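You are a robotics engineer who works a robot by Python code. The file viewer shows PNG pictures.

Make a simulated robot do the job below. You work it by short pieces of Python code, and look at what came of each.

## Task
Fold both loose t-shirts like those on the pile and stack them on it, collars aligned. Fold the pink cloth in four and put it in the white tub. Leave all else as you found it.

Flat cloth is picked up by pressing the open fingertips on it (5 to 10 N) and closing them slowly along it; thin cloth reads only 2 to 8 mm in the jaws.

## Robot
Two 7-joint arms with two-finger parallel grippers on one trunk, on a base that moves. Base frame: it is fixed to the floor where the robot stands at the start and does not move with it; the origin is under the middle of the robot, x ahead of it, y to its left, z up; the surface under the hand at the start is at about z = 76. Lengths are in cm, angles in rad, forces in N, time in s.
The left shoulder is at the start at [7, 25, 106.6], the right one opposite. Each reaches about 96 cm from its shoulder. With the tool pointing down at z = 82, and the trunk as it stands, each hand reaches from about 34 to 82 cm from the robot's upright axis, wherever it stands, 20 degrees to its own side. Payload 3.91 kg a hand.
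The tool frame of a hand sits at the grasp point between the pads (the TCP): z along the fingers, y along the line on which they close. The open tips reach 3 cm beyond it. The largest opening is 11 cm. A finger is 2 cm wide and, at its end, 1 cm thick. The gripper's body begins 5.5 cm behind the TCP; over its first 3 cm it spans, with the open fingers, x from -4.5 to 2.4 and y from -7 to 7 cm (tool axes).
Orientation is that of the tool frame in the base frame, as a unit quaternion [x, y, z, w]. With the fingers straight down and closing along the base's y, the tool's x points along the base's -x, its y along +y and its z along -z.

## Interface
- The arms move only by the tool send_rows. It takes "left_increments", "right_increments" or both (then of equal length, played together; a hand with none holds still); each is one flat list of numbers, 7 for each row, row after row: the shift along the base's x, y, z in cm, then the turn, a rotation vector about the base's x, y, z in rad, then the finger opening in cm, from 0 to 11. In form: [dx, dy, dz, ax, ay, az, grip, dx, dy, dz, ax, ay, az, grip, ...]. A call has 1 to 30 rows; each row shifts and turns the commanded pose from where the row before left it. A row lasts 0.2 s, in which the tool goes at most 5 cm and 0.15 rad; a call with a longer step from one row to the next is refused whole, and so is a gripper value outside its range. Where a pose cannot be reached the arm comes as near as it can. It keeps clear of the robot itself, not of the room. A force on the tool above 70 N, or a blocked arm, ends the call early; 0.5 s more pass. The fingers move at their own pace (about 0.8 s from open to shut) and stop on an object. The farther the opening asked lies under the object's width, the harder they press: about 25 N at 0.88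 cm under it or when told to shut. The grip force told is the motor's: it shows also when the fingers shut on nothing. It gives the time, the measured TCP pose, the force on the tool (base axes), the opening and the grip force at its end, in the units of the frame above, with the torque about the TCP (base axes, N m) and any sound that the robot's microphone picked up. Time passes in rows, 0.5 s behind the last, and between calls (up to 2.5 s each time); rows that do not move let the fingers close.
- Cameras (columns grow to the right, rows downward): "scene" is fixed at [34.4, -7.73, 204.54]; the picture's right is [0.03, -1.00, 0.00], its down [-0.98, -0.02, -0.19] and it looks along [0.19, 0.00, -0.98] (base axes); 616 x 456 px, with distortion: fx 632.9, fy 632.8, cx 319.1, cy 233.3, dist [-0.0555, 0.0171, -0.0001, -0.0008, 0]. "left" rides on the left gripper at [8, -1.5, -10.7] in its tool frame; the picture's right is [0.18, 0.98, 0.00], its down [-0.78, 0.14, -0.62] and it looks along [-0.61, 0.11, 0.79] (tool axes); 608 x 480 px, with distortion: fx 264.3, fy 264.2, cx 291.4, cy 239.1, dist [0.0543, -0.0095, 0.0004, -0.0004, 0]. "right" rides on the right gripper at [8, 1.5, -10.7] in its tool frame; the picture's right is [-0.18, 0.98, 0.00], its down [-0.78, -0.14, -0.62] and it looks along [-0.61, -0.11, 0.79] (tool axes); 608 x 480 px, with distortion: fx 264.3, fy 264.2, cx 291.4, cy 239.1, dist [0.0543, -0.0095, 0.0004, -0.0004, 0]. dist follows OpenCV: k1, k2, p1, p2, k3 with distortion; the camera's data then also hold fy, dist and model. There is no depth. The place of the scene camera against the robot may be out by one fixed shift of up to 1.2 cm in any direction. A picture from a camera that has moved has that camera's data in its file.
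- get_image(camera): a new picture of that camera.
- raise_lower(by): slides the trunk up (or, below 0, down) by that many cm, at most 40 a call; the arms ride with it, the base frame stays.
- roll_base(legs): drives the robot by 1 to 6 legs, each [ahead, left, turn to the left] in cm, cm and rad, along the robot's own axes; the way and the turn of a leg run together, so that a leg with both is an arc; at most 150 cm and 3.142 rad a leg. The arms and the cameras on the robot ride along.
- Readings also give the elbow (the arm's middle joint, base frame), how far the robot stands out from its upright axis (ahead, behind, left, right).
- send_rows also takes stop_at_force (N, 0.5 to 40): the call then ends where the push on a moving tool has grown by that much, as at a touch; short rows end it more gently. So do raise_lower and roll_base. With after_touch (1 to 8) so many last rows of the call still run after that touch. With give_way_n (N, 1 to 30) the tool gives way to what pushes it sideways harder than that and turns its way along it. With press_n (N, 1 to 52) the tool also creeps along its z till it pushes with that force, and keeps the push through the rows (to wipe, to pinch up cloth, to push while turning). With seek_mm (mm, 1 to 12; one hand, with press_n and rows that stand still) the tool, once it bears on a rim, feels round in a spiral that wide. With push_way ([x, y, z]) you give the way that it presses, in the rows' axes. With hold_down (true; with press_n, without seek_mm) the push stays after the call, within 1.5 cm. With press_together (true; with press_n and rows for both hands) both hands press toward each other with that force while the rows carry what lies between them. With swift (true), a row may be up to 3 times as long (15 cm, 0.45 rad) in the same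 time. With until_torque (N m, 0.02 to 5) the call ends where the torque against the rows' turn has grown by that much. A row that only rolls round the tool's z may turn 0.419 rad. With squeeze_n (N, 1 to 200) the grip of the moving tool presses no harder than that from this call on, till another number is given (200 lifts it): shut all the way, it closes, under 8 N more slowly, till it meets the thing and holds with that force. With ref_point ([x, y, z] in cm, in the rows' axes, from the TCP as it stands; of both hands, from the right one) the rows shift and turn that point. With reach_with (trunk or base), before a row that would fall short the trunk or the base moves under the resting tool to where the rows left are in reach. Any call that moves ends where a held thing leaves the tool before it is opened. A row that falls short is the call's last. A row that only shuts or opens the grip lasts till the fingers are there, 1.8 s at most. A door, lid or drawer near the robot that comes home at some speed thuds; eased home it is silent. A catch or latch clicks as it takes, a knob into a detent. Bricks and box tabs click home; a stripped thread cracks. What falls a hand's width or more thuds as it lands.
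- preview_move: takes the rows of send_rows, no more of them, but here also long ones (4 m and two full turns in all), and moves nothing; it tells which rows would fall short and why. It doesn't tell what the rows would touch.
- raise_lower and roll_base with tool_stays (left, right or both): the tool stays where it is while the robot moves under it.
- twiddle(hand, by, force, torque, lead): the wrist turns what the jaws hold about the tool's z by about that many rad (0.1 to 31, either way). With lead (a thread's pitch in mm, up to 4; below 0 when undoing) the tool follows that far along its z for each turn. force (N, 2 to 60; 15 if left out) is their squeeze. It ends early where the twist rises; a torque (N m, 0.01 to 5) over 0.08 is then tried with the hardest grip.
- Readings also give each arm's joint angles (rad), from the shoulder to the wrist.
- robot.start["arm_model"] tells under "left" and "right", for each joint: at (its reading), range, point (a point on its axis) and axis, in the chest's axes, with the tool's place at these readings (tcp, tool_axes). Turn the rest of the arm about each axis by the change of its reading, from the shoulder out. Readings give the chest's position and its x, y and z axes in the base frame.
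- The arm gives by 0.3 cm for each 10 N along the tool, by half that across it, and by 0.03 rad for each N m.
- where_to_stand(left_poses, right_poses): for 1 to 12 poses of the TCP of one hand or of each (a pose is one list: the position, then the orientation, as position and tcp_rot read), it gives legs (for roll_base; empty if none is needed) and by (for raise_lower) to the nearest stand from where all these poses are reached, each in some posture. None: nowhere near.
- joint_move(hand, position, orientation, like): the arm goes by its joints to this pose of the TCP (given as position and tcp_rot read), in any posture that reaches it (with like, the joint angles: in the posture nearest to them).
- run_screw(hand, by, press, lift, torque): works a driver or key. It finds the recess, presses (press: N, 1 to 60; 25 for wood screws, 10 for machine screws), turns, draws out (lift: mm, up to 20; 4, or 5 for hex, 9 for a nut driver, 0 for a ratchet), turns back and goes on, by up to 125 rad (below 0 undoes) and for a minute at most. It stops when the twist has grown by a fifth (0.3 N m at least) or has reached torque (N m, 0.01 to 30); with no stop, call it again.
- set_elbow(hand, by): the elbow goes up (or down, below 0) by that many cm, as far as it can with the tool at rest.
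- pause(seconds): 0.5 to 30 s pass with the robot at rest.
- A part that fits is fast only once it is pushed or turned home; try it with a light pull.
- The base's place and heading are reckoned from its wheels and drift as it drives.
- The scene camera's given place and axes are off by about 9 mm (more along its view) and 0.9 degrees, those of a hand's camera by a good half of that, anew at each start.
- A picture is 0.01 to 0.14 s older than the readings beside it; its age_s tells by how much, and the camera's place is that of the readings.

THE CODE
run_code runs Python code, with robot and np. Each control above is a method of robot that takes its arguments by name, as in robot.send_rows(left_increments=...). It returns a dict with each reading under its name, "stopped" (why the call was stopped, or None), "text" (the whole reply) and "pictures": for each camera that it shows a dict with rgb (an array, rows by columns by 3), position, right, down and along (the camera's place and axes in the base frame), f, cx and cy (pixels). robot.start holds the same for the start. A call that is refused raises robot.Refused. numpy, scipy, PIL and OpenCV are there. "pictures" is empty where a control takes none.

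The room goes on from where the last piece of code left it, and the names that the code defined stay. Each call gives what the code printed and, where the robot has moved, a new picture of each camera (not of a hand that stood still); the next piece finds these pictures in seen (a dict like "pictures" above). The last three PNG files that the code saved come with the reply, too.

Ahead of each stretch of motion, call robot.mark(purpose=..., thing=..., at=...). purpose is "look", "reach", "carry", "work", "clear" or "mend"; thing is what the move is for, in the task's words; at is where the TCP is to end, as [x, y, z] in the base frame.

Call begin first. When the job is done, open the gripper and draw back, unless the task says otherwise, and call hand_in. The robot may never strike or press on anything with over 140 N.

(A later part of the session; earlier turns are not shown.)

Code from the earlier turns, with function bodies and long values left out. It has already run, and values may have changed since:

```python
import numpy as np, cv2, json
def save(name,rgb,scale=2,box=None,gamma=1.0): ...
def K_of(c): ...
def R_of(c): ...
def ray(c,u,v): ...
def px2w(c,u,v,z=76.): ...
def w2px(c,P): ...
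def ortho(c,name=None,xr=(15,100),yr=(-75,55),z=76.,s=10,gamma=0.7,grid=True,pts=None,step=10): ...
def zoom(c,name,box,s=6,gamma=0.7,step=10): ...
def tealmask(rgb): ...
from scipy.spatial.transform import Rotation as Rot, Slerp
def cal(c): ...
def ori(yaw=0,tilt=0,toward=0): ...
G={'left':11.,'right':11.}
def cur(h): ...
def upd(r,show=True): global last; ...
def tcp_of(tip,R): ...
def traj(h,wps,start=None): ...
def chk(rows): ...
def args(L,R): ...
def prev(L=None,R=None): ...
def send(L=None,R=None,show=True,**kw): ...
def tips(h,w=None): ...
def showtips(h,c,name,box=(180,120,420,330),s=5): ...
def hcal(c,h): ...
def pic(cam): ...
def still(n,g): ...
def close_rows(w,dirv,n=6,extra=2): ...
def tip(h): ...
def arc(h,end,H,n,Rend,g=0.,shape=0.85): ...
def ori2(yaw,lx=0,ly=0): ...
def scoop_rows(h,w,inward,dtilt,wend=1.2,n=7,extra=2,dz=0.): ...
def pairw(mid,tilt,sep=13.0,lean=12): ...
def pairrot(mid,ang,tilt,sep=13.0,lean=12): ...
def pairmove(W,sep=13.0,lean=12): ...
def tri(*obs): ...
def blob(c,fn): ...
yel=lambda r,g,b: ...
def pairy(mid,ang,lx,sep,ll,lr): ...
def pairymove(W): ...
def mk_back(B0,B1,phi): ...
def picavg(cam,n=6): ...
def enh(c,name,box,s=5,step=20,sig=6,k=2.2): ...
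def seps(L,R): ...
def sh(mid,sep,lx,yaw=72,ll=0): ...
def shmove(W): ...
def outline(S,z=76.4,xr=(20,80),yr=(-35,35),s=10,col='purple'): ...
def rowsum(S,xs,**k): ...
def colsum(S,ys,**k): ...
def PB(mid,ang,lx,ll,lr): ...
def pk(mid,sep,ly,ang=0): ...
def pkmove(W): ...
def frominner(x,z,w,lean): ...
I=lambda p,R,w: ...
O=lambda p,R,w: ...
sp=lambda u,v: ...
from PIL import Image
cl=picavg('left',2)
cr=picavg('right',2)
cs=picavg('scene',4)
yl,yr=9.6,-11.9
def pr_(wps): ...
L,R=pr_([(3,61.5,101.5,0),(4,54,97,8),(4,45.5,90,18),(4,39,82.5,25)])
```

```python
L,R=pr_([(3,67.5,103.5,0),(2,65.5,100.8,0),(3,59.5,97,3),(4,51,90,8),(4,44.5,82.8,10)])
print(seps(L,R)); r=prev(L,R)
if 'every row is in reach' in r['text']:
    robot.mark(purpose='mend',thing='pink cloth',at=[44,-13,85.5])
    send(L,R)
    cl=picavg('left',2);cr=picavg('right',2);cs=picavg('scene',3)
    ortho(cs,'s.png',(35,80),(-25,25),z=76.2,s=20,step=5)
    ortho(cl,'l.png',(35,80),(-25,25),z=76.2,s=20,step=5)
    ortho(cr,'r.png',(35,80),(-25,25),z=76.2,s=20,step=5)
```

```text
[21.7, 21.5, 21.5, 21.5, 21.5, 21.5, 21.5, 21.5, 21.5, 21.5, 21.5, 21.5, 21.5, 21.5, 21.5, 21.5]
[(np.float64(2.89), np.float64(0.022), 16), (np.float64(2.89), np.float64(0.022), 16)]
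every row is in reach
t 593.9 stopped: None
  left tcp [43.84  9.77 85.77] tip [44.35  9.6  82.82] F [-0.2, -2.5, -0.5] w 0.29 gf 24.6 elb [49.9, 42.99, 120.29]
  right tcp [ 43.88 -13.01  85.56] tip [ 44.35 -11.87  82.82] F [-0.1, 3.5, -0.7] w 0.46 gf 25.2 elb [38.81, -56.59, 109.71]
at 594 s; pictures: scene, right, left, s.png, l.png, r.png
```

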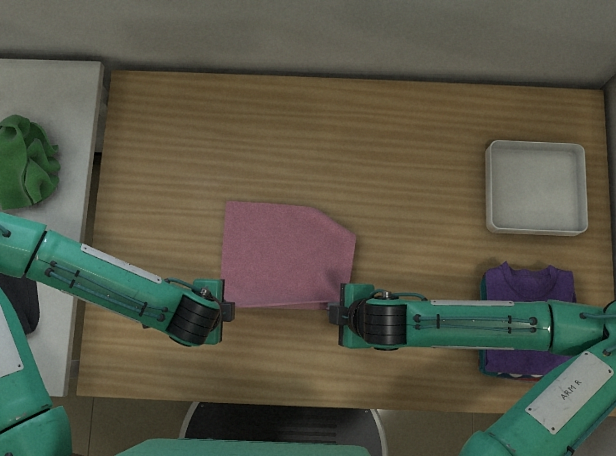

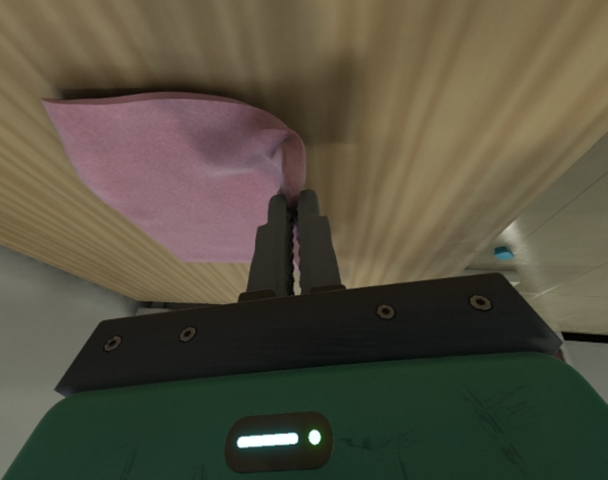

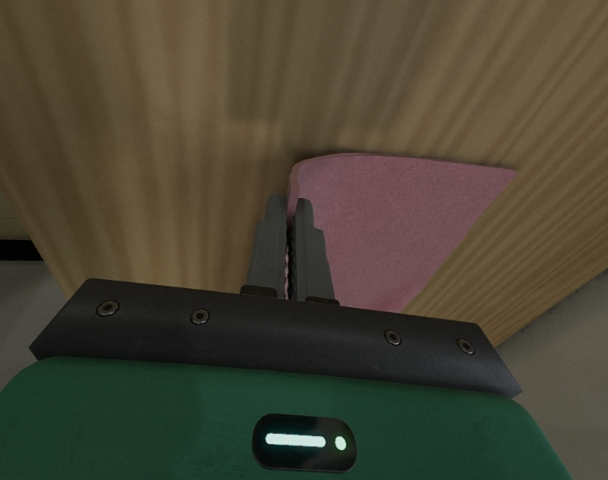

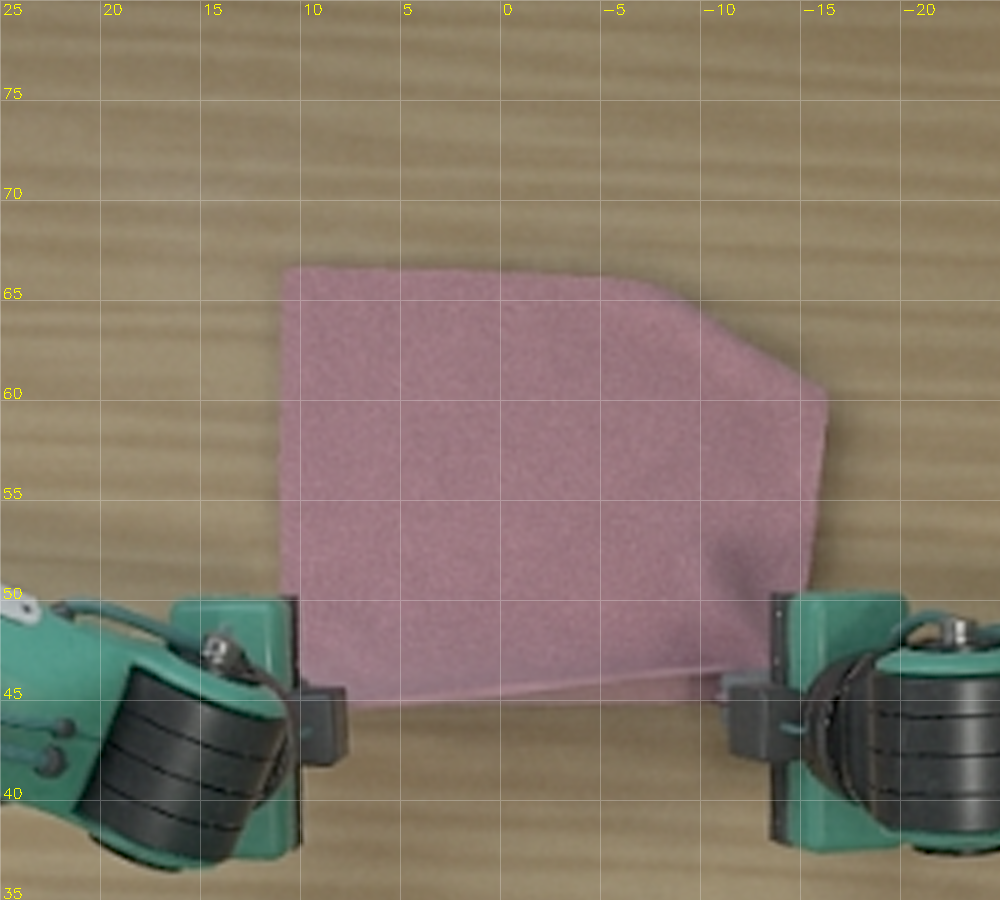

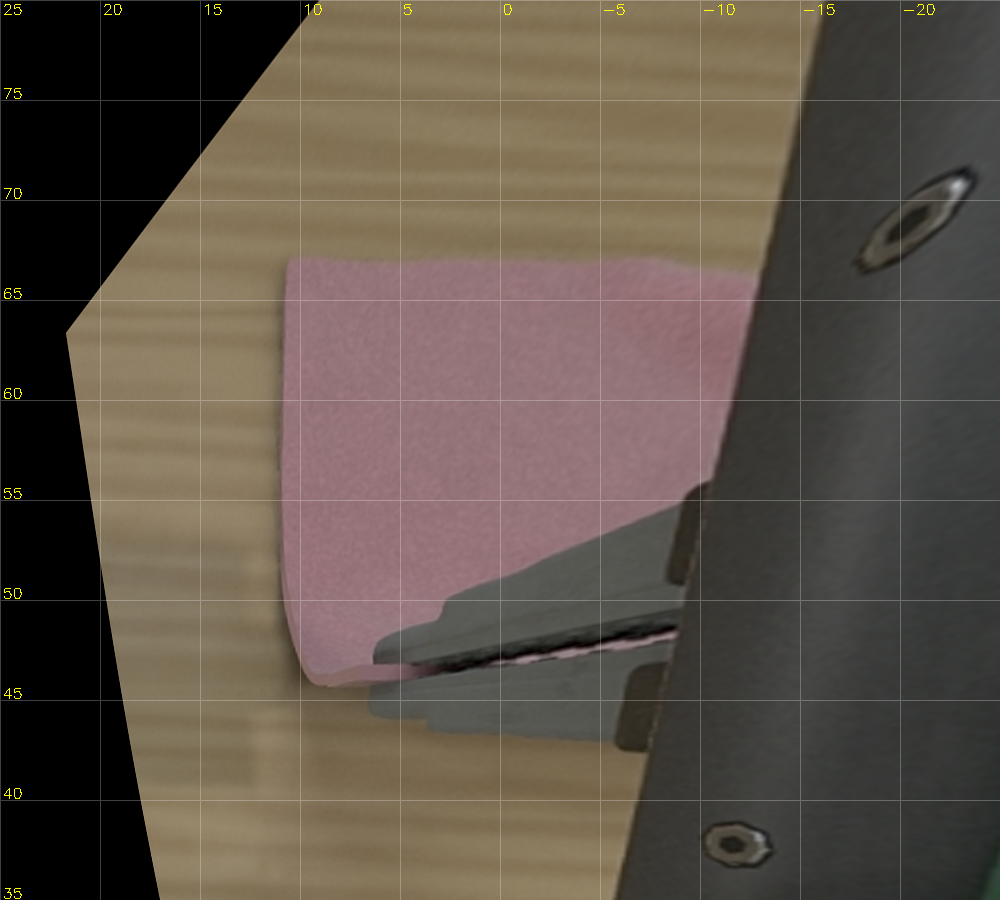

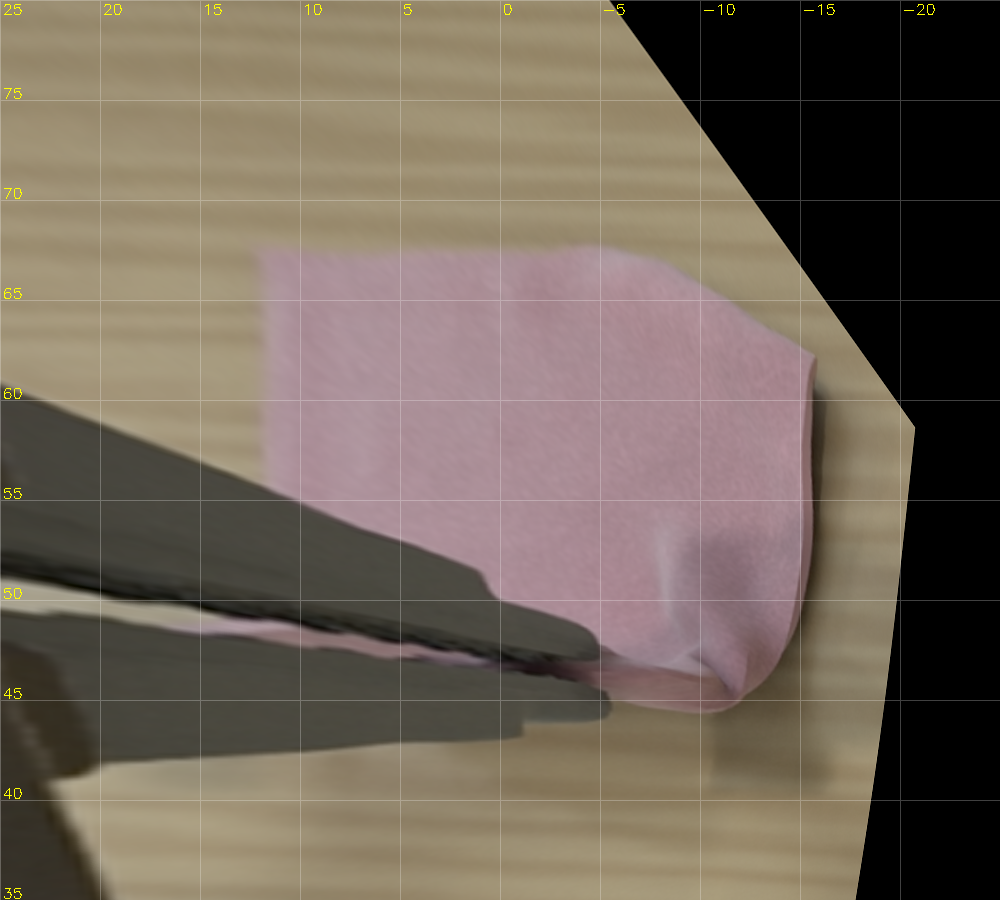

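```python
def pr2(wps,sep=21.5):
    L=traj('left',[(n,(x,y+sep/2,z),ori2(-90,lx,-3),0.) for n,x,y,z,lx in wps])
    R=traj('right',[(n,(x,y-sep/2,z),ori2(90,lx,22),0.) for n,x,y,z,lx in wps])
    return L,R
L,R=pr2([(8,37.5,3,87.5,-18)])
print(seps(L,R)); r=prev(L,R)
def look3(xr=(30,75),yr=(-20,25),z=76.2,s=20):
    global cl,cr,cs
    cl=picavg('left',2);cr=picavg('right',2);cs=picavg('scene',3)
    ortho(cs,'s.png',xr,yr,z=z,s=s,step=5)
    ortho(cl,'l.png',xr,yr,z=z,s=s,step=5)
    ortho(cr,'r.png',xr,yr,z=z,s=s,step=5)
if 'every row is in reach' in r['text']:
    robot.mark(purpose='mend',thing='pink cloth',at=[38.4,-8.9,90.1])
    send(L,R)
    look3()
```

```text
[21.5, 21.5, 21.5, 21.5, 21.5, 21.5, 21.5, 21.5]
[(np.float64(1.05), np.float64(0.061), 8), (np.float64(1.06), np.float64(0.061), 8)]
every row is in reach
t 596.1 stopped: None
  left tcp [38.44 14.03 90.38] tip [37.54 13.87 87.52] F [0.1, -3.3, -1.1] w 0.29 gf 25.2 elb [45.71, 49.01, 123.37]
  right tcp [38.43 -8.84 90.19] tip [37.58 -7.74 87.53] F [0.5, 4.4, -0.5] w 0.43 gf 24.9 elb [43.49, -52.61, 111.21]
at 596 s; pictures: scene, right, left, s.png, l.png, r.png
```

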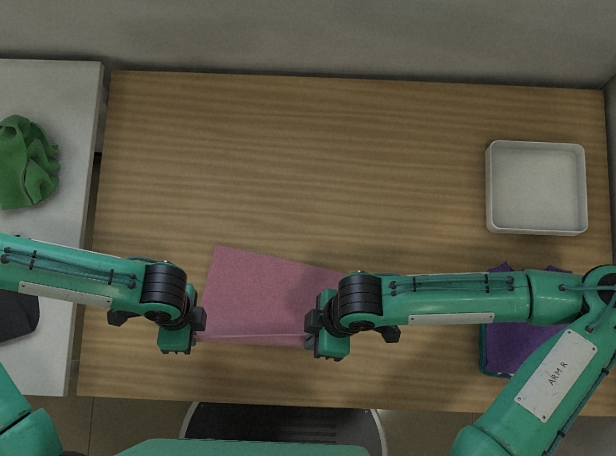

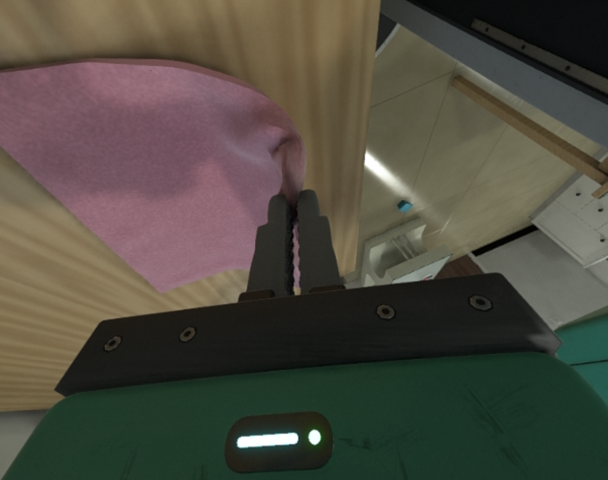

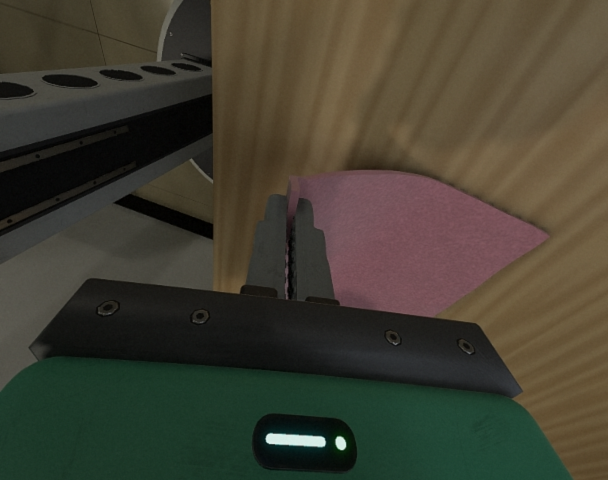

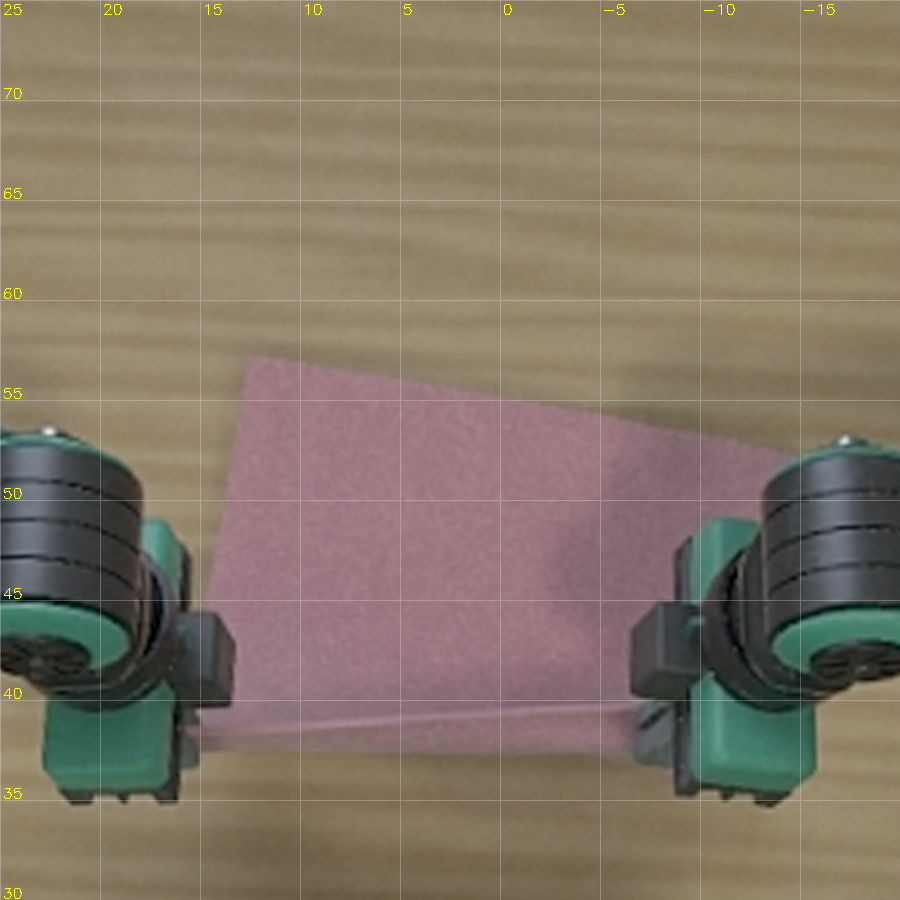

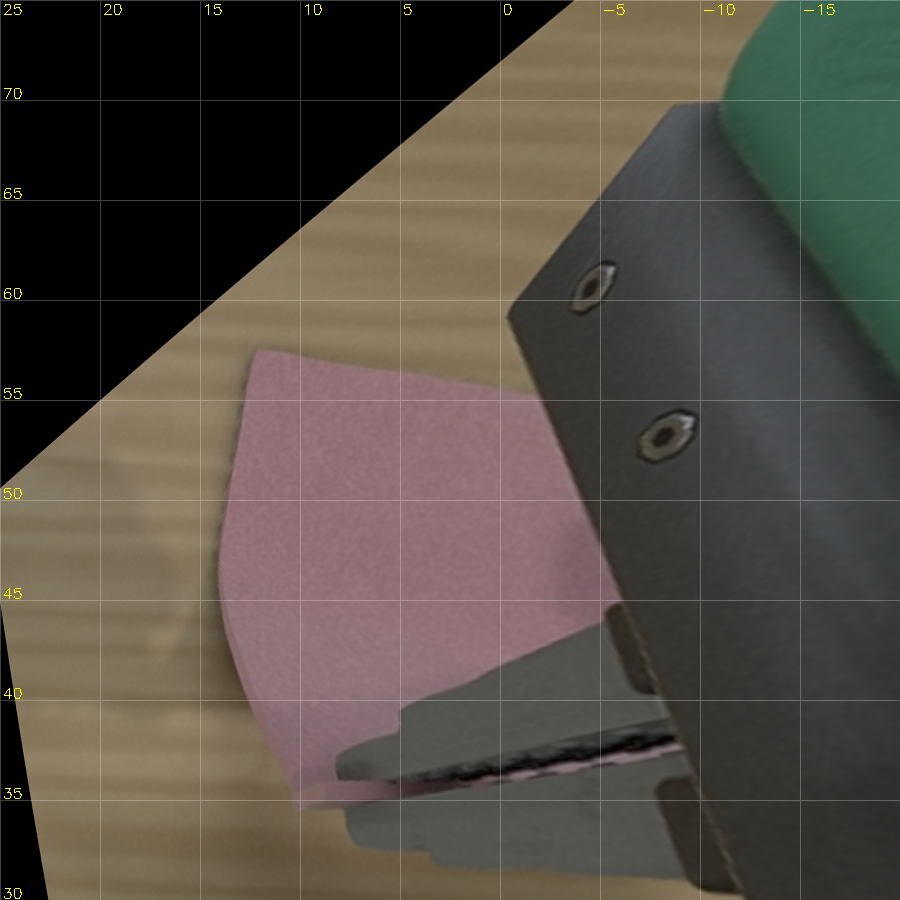

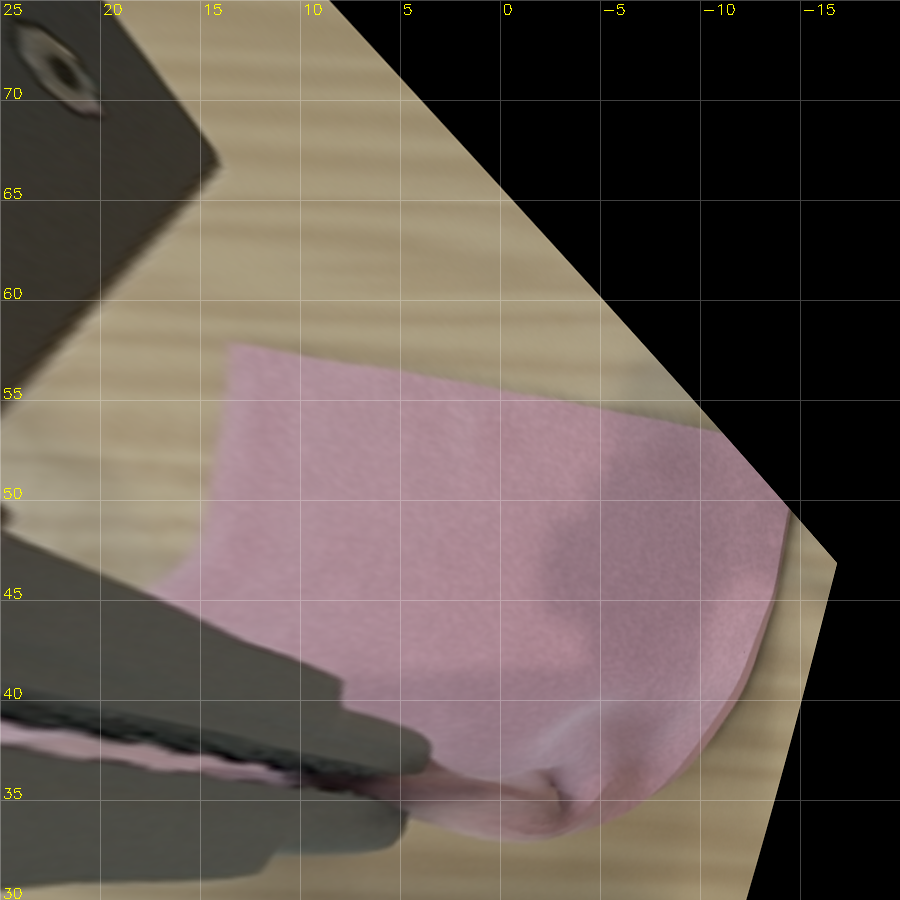

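```python
cr=picavg('right',5);cs=picavg('scene',5);cl=picavg('left',4)
enh(cr,'r.png',(200,60,360,310),5,10)
enh(cs,'s.png',(180,280,350,370),7,10)
enh(cl,'l.png',(220,140,400,310),6,10)
for h in('left','right'): print(h,w2px(cs,tip(h)))
```

```text
left [[190.20623597 339.78941231]]
right [[308.20755346 344.47133729]]
at 596 s; pictures: r.png, s.png, l.png
```

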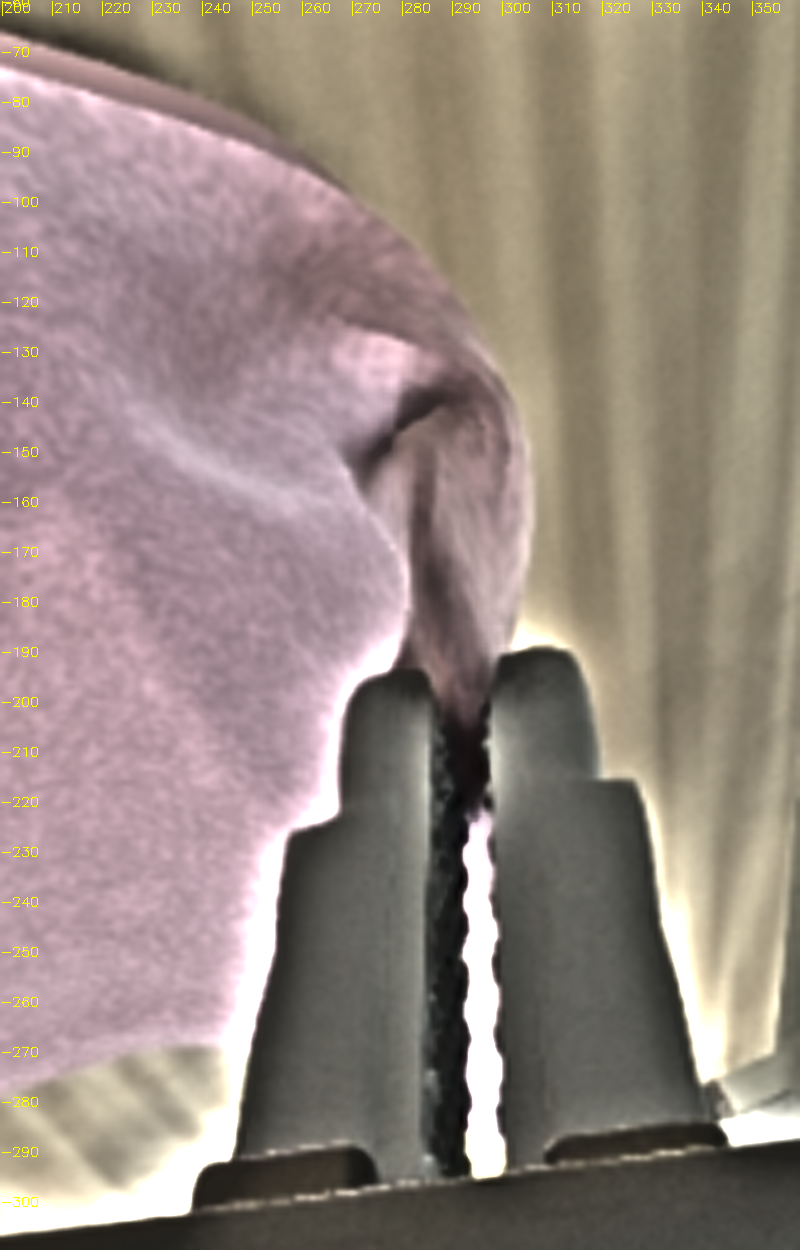

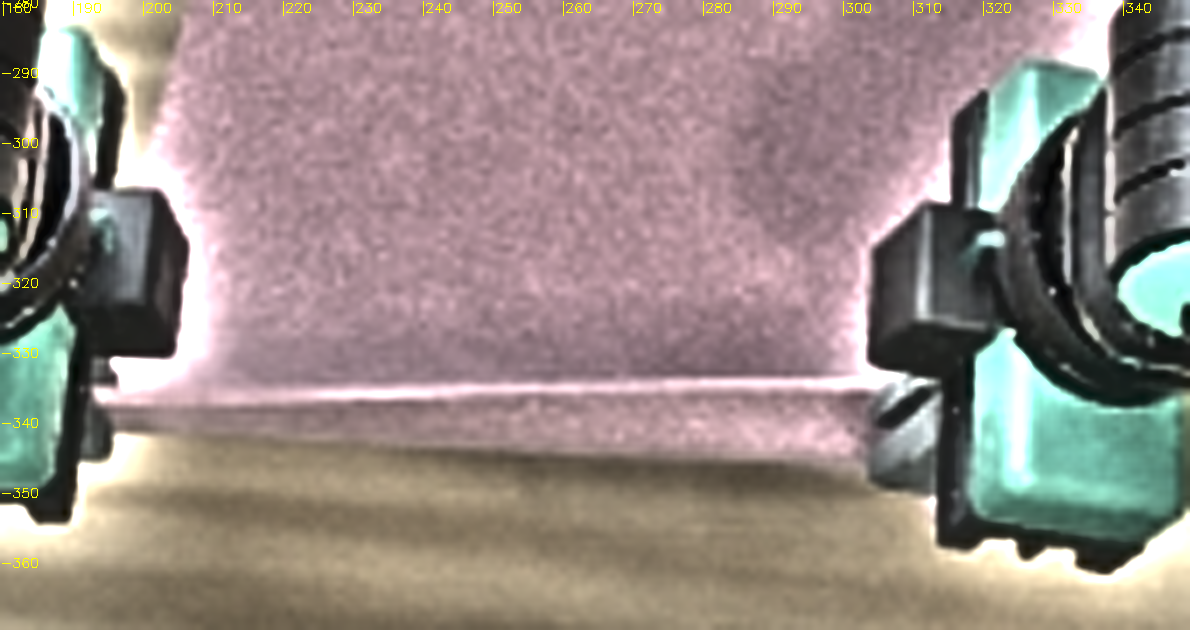

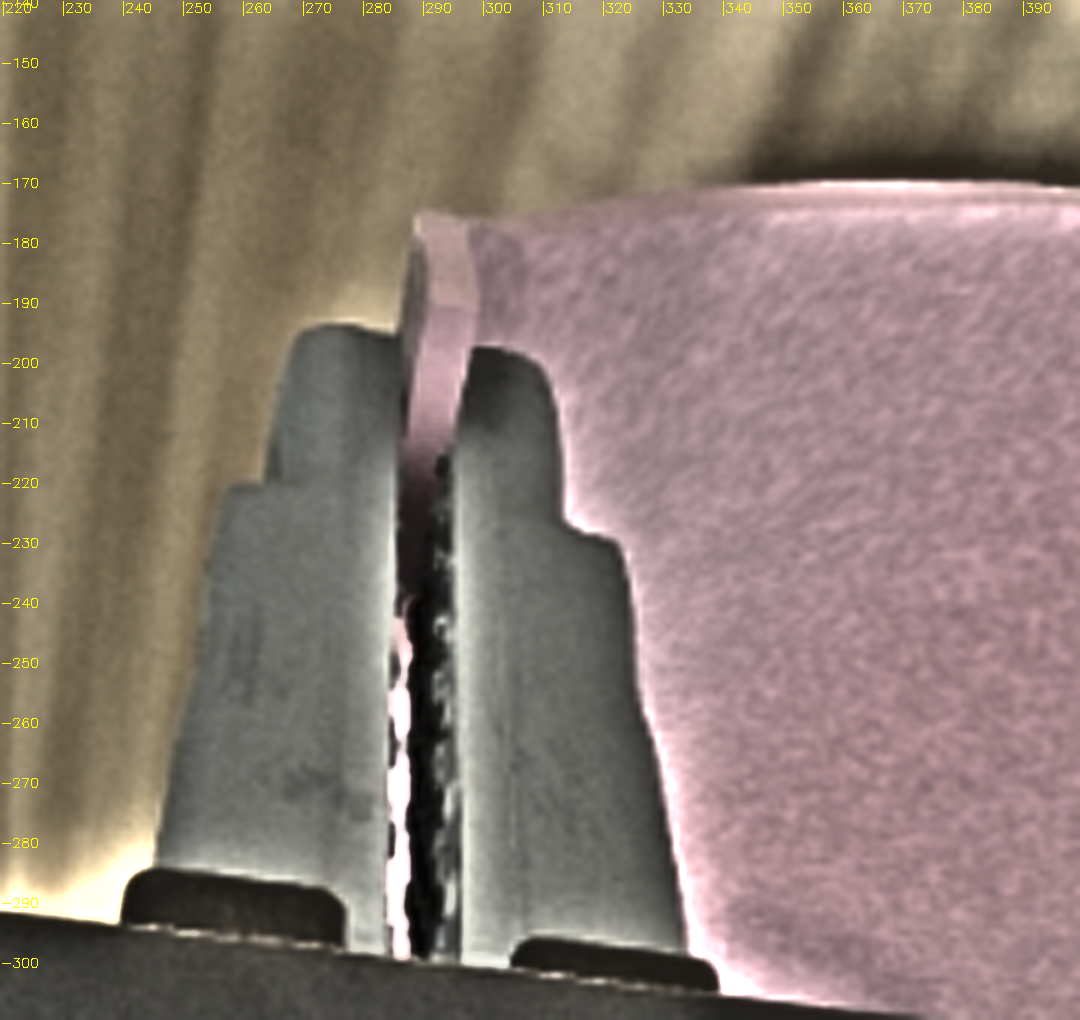

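```python
Z=lambda d:Rot.from_euler('z',d,degrees=True)
eL=np.array([54.7,11.2,77.9]);eR=np.array([49.3,-9.85,78.0])
qL,qR=tip('left'),tip('right')
def mix(q,e,s,z): v=q+(e-q)*s; v[2]=z; return v
prof=[(4,0.3,86.8,-22),(4,0.7,83.3,-28),(3,0.95,79.3,-33),(2,1.0,77.9,-33)]
L=traj('left',[(n,mix(qL,eL,s,z),Z(-11*min(1,s*1.3))*ori2(-90,lx,-3),0.) for n,s,z,lx in prof])
R=traj('right',[(n,mix(qR,eR,s,z+0.1),Z(-13*min(1,s*1.3))*ori2(90,lx,22-7*s),0.) for n,s,z,lx in prof])
print(seps(L,R)); r=prev(L,R)
if 'every row is in reach' in r['text']:
    robot.mark(purpose='work',thing='pink cloth',at=[50.7,-10.9,80.4])
    send(L,R)
    look3((30,65),(-20,20),s=24)
```

```text
[21.6, 21.5, 21.5, 21.5, 21.5, 21.5, 21.5, 21.6, 21.6, 21.7, 21.7, 21.7, 21.7]
[(np.float64(2.27), np.float64(0.036), 13), (np.float64(1.92), np.float64(0.037), 13)]
every row is in reach
t 599.2 stopped: None
  left tcp [56.37 10.94 80.36] tip [54.73 11.11 77.85] F [-1.0, -2.2, -0.8] w 0.29 gf 25.1 elb [51.81, 38.41, 115.2]
  right tcp [ 50.71 -11.05  80.4 ] tip [49.35 -9.93 77.97] F [1.1, 2.9, -0.1] w 0.43 gf 24.8 elb [44.19, -50.32, 107.0]
at 599 s; pictures: scene, right, left, s.png, l.png, r.png
```

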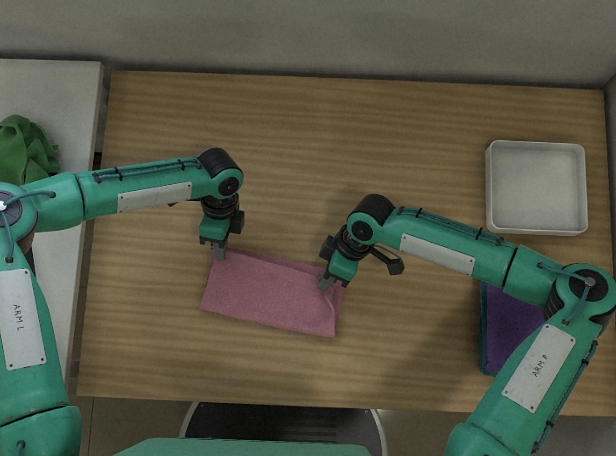

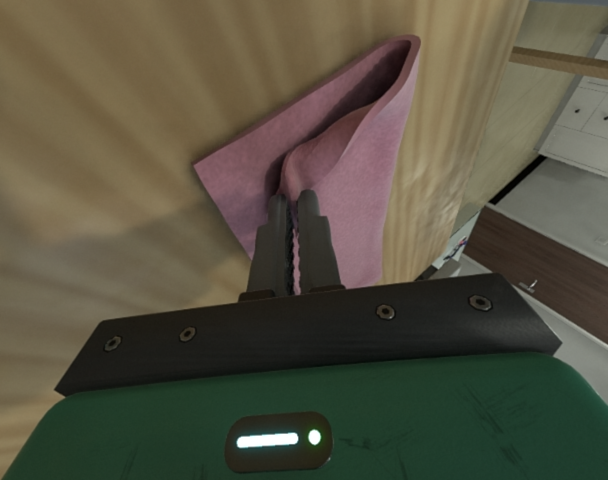

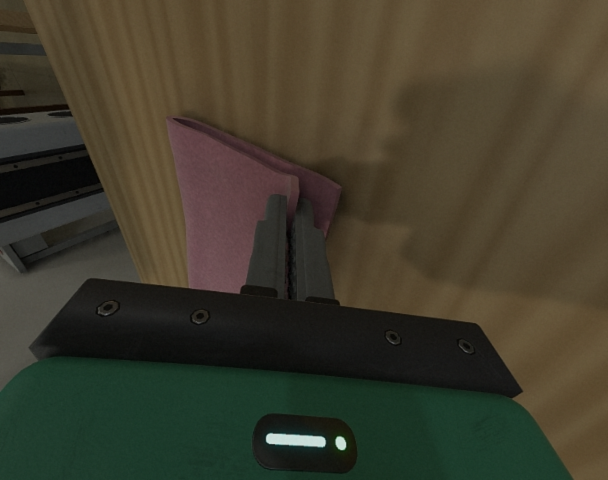

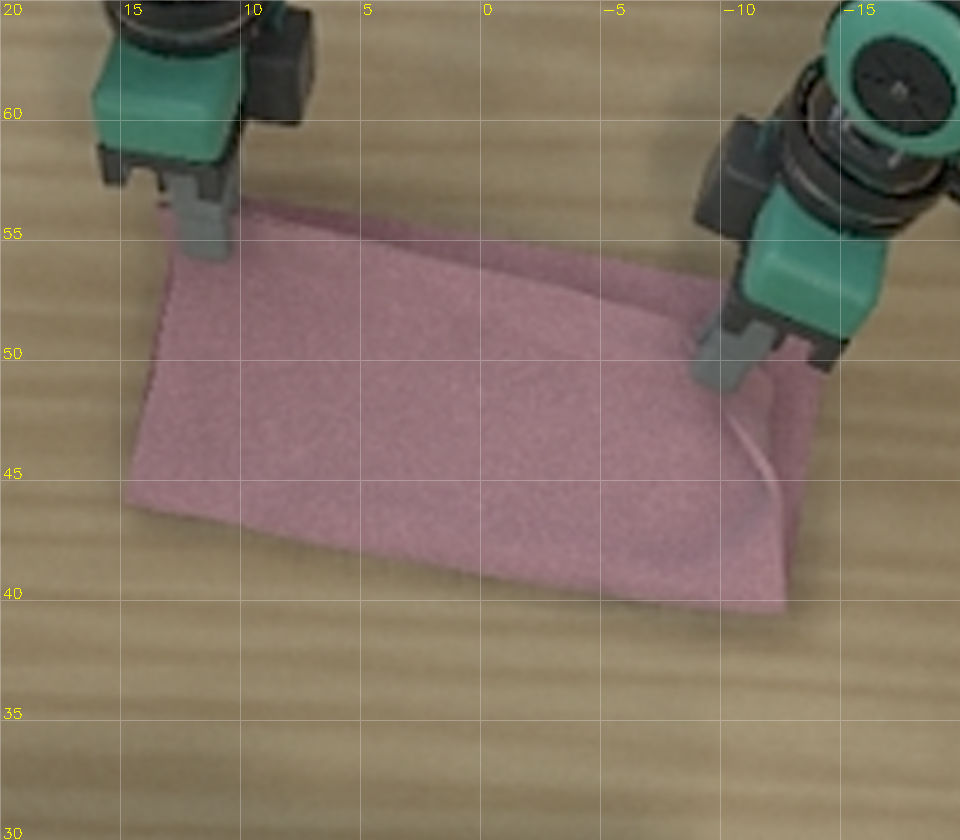

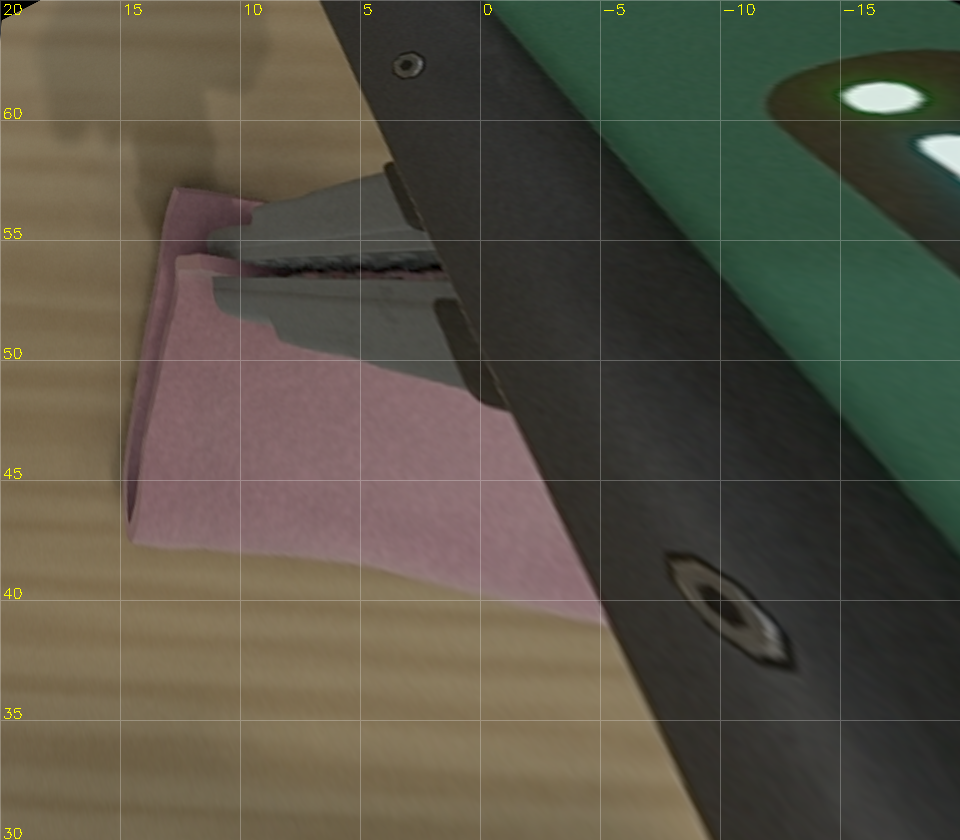

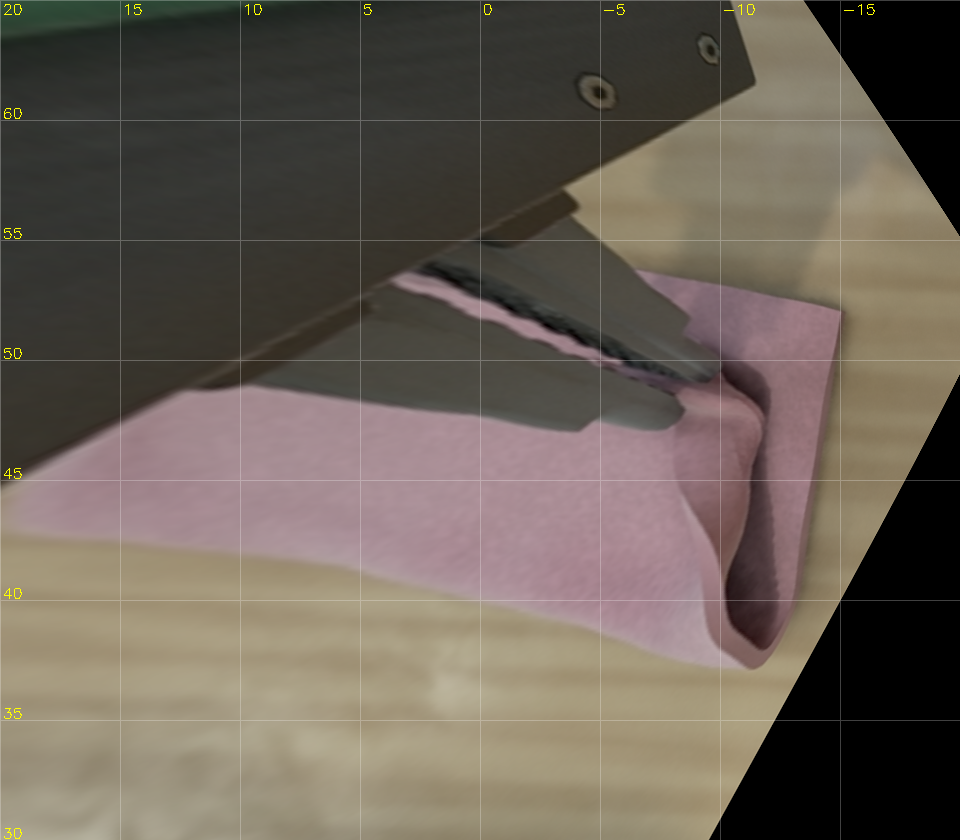

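```python
n_=np.array([0.983,-0.182,0]);t_=np.array([0.182,0.983,0]);up=np.array([0,0,1.])
qL,qR=tip('left'),tip('right')
def at(q,a,b,z): v=q+a*n_+b*t_; v[2]=z; return v
L=traj('left',[(2,at(qL,0.3,-0.1,77.9),None,0.),(3,at(qL,0.3,-0.1,77.9),Z(-11)*ori2(-90,-28,-3),2.6),(5,at(qL,5.0,0,77.6),Z(-11)*ori2(-90,-15,-3),2.6),(4,at(qL,8,-2,85),Z(-30)*ori2(-90,-8,-5),3.0)])
R=traj('right',[(2,at(qR,0.8,0,78.0),None,0.),(3,at(qR,0.8,0,78.0),Z(-13)*ori2(90,-28,12),2.8),(5,at(qR,5.2,-4.5,77.7),Z(-25)*ori2(90,-15,10),2.8),(4,at(qR,5,-8.5,85),Z(-45)*ori2(90,-3,8),3.0)])
r=prev(L,R)
if 'every row is in reach' in r['text']:
    robot.mark(purpose='clear',thing='pink cloth',at=[53,-19,88])
    send(L,R)
    look3((30,65),(-20,20),s=24)
```

```text
[(np.float64(2.85), np.float64(0.087), 14), (np.float64(2.86), np.float64(0.101), 14)]
every row is in reach
t 603.4 stopped: None
  left tcp [62.75  7.91 87.94] tip [62.25  7.91 84.98] F [-0.1, -0.2, -0.6] w 2.88 gf 0.0 elb [51.7, 39.08, 121.5]
  right tcp [ 52.54 -19.44  87.96] tip [ 52.7  -19.04  84.99] F [0.0, 0.9, -0.7] w 3.1 gf 0.0 elb [40.18, -56.49, 114.71]
at 603 s; pictures: scene, right, left, s.png, l.png, r.png
```

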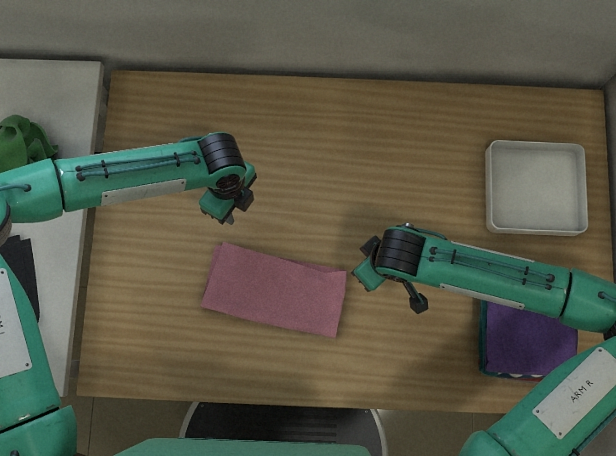

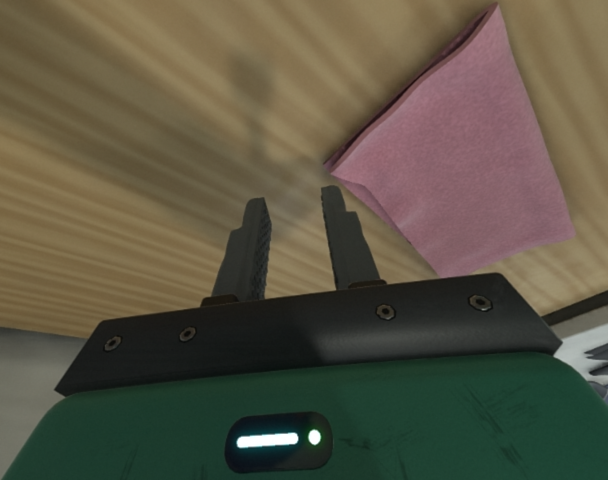

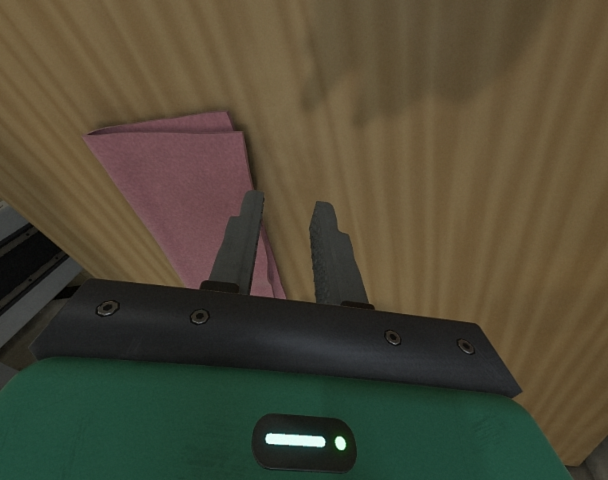

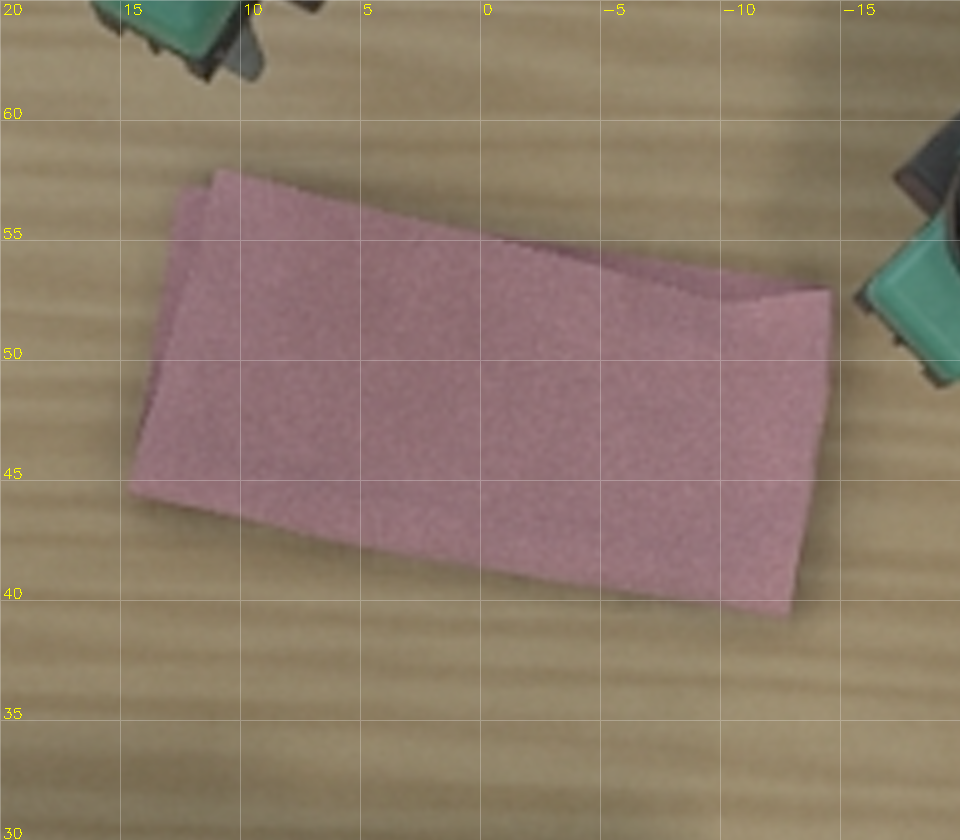

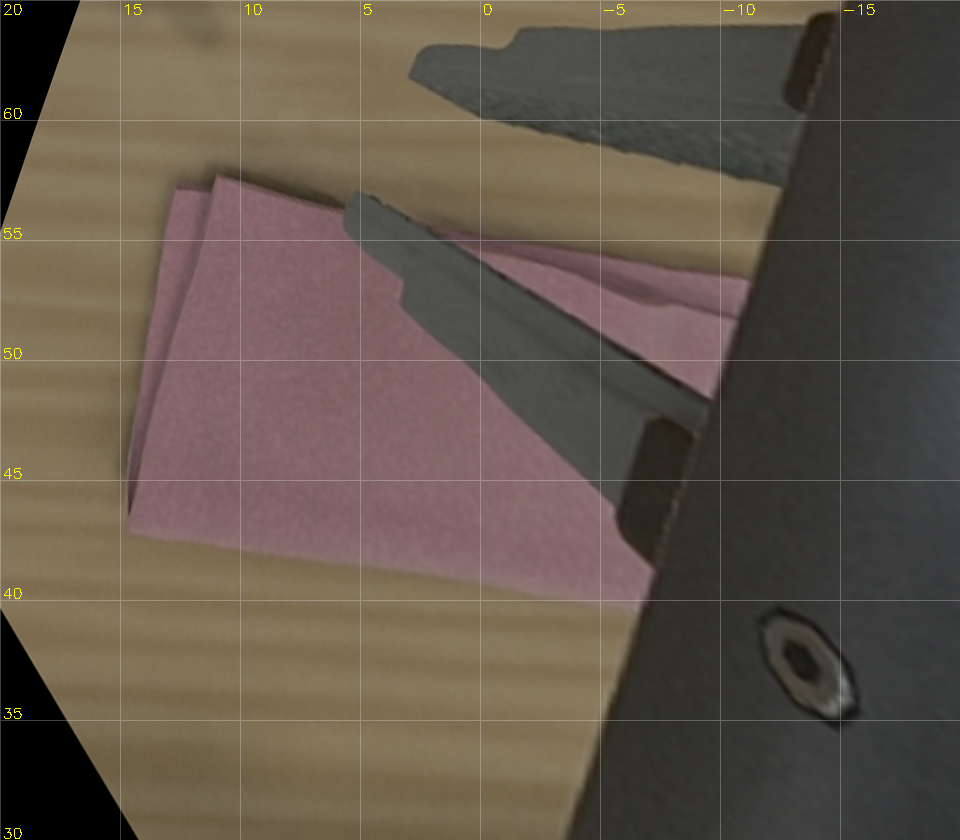

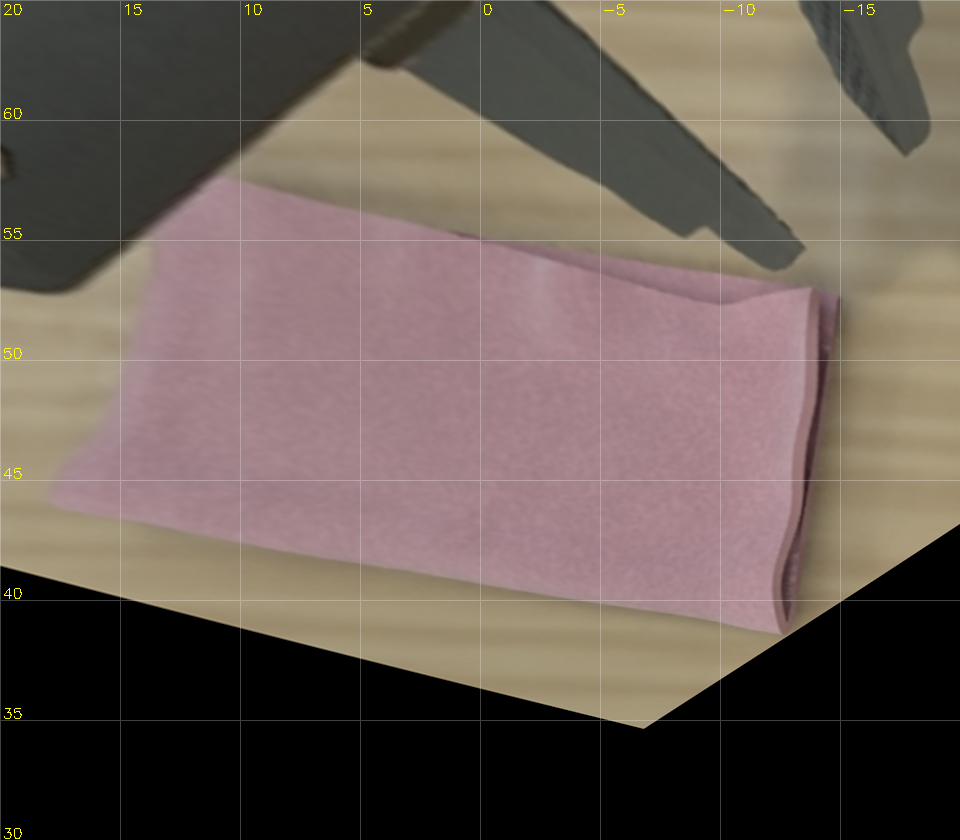

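```python
n2=np.array([0.988,-0.156,0]);t2=np.array([0.156,0.988,0])
gR=np.array([41.5,-11.55,0]);gL=np.array([51.2,-12.95,0])
oR=lambda ly,s=10:Z(-9)*ori2(0,s,ly)
oL=lambda ly,s=10:Z(-9)*ori2(-180,-s,ly)
L=traj('left',[(7,(56,-5,84),Z(-9)*ori2(-158,-12,3),3.6),(5,gL+up*79.3,oL(7),3.8)])
R=traj('right',[(7,(43.5,-14,83),Z(-9)*ori2(8,8,7),3.6),(5,gR+up*79.3,oR(7),3.8)])
print(seps(L,R));r=prev(L,R)
def pads(c,h,name,box,s=4,dz=0):
    from PIL import ImageDraw
    enh(c,name,box,s,20); im=Image.open(name).convert('RGB'); d=ImageDraw.Draw(im)
    p,Rr=cur(h); w=G[h]/2
    for sg in(-1,1):
        pts=[]
        for x,y in[(-1,w),(1,w),(1,w+1),(-1,w+1),(-1,w)]:
            q=p+Rr.apply([x,sg*y,3]); q[2]=76.1+dz
            u,v=np.ravel(w2px(c,q)); pts.append(((u-box[0])*s,(v-box[1])*s))
        d.line(pts,fill=(0,255,255),width=1)
    im.save(name)
if 'every row is in reach' in r['text']:
    robot.mark(purpose='reach',thing='pink cloth',at=[41,-11.8,79.7])
    send(L,R)
    cl=picavg('left',3);cr=picavg('right',3)
    pads(cl,'left','l.png',(170,60,430,300));pads(cr,'right','r.png',(170,60,430,300))
```

```text
[26.3, 24.2, 22.2, 20.4, 18.7, 17.0, 15.4, 13.9, 12.6, 11.5, 10.6, 9.8]
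[(np.float64(2.23), np.float64(0.118), 12), (np.float64(2.02), np.float64(0.112), 12)]
every row is in reach
t 606.3 stopped: None
  left tcp [ 51.74 -13.43  82.17] tip [ 51.26 -12.98  79.24] F [-0.1, -0.2, -0.9] w 3.79 gf 0.0 elb [53.97, 17.98, 115.41]
  right tcp [ 40.88 -11.8   82.21] tip [ 41.44 -11.53  79.28] F [-0.3, 0.8, -0.7] w 3.7 gf 0.1 elb [43.0, -49.8, 104.11]
at 606 s; pictures: scene, right, left, l.png, r.png
```

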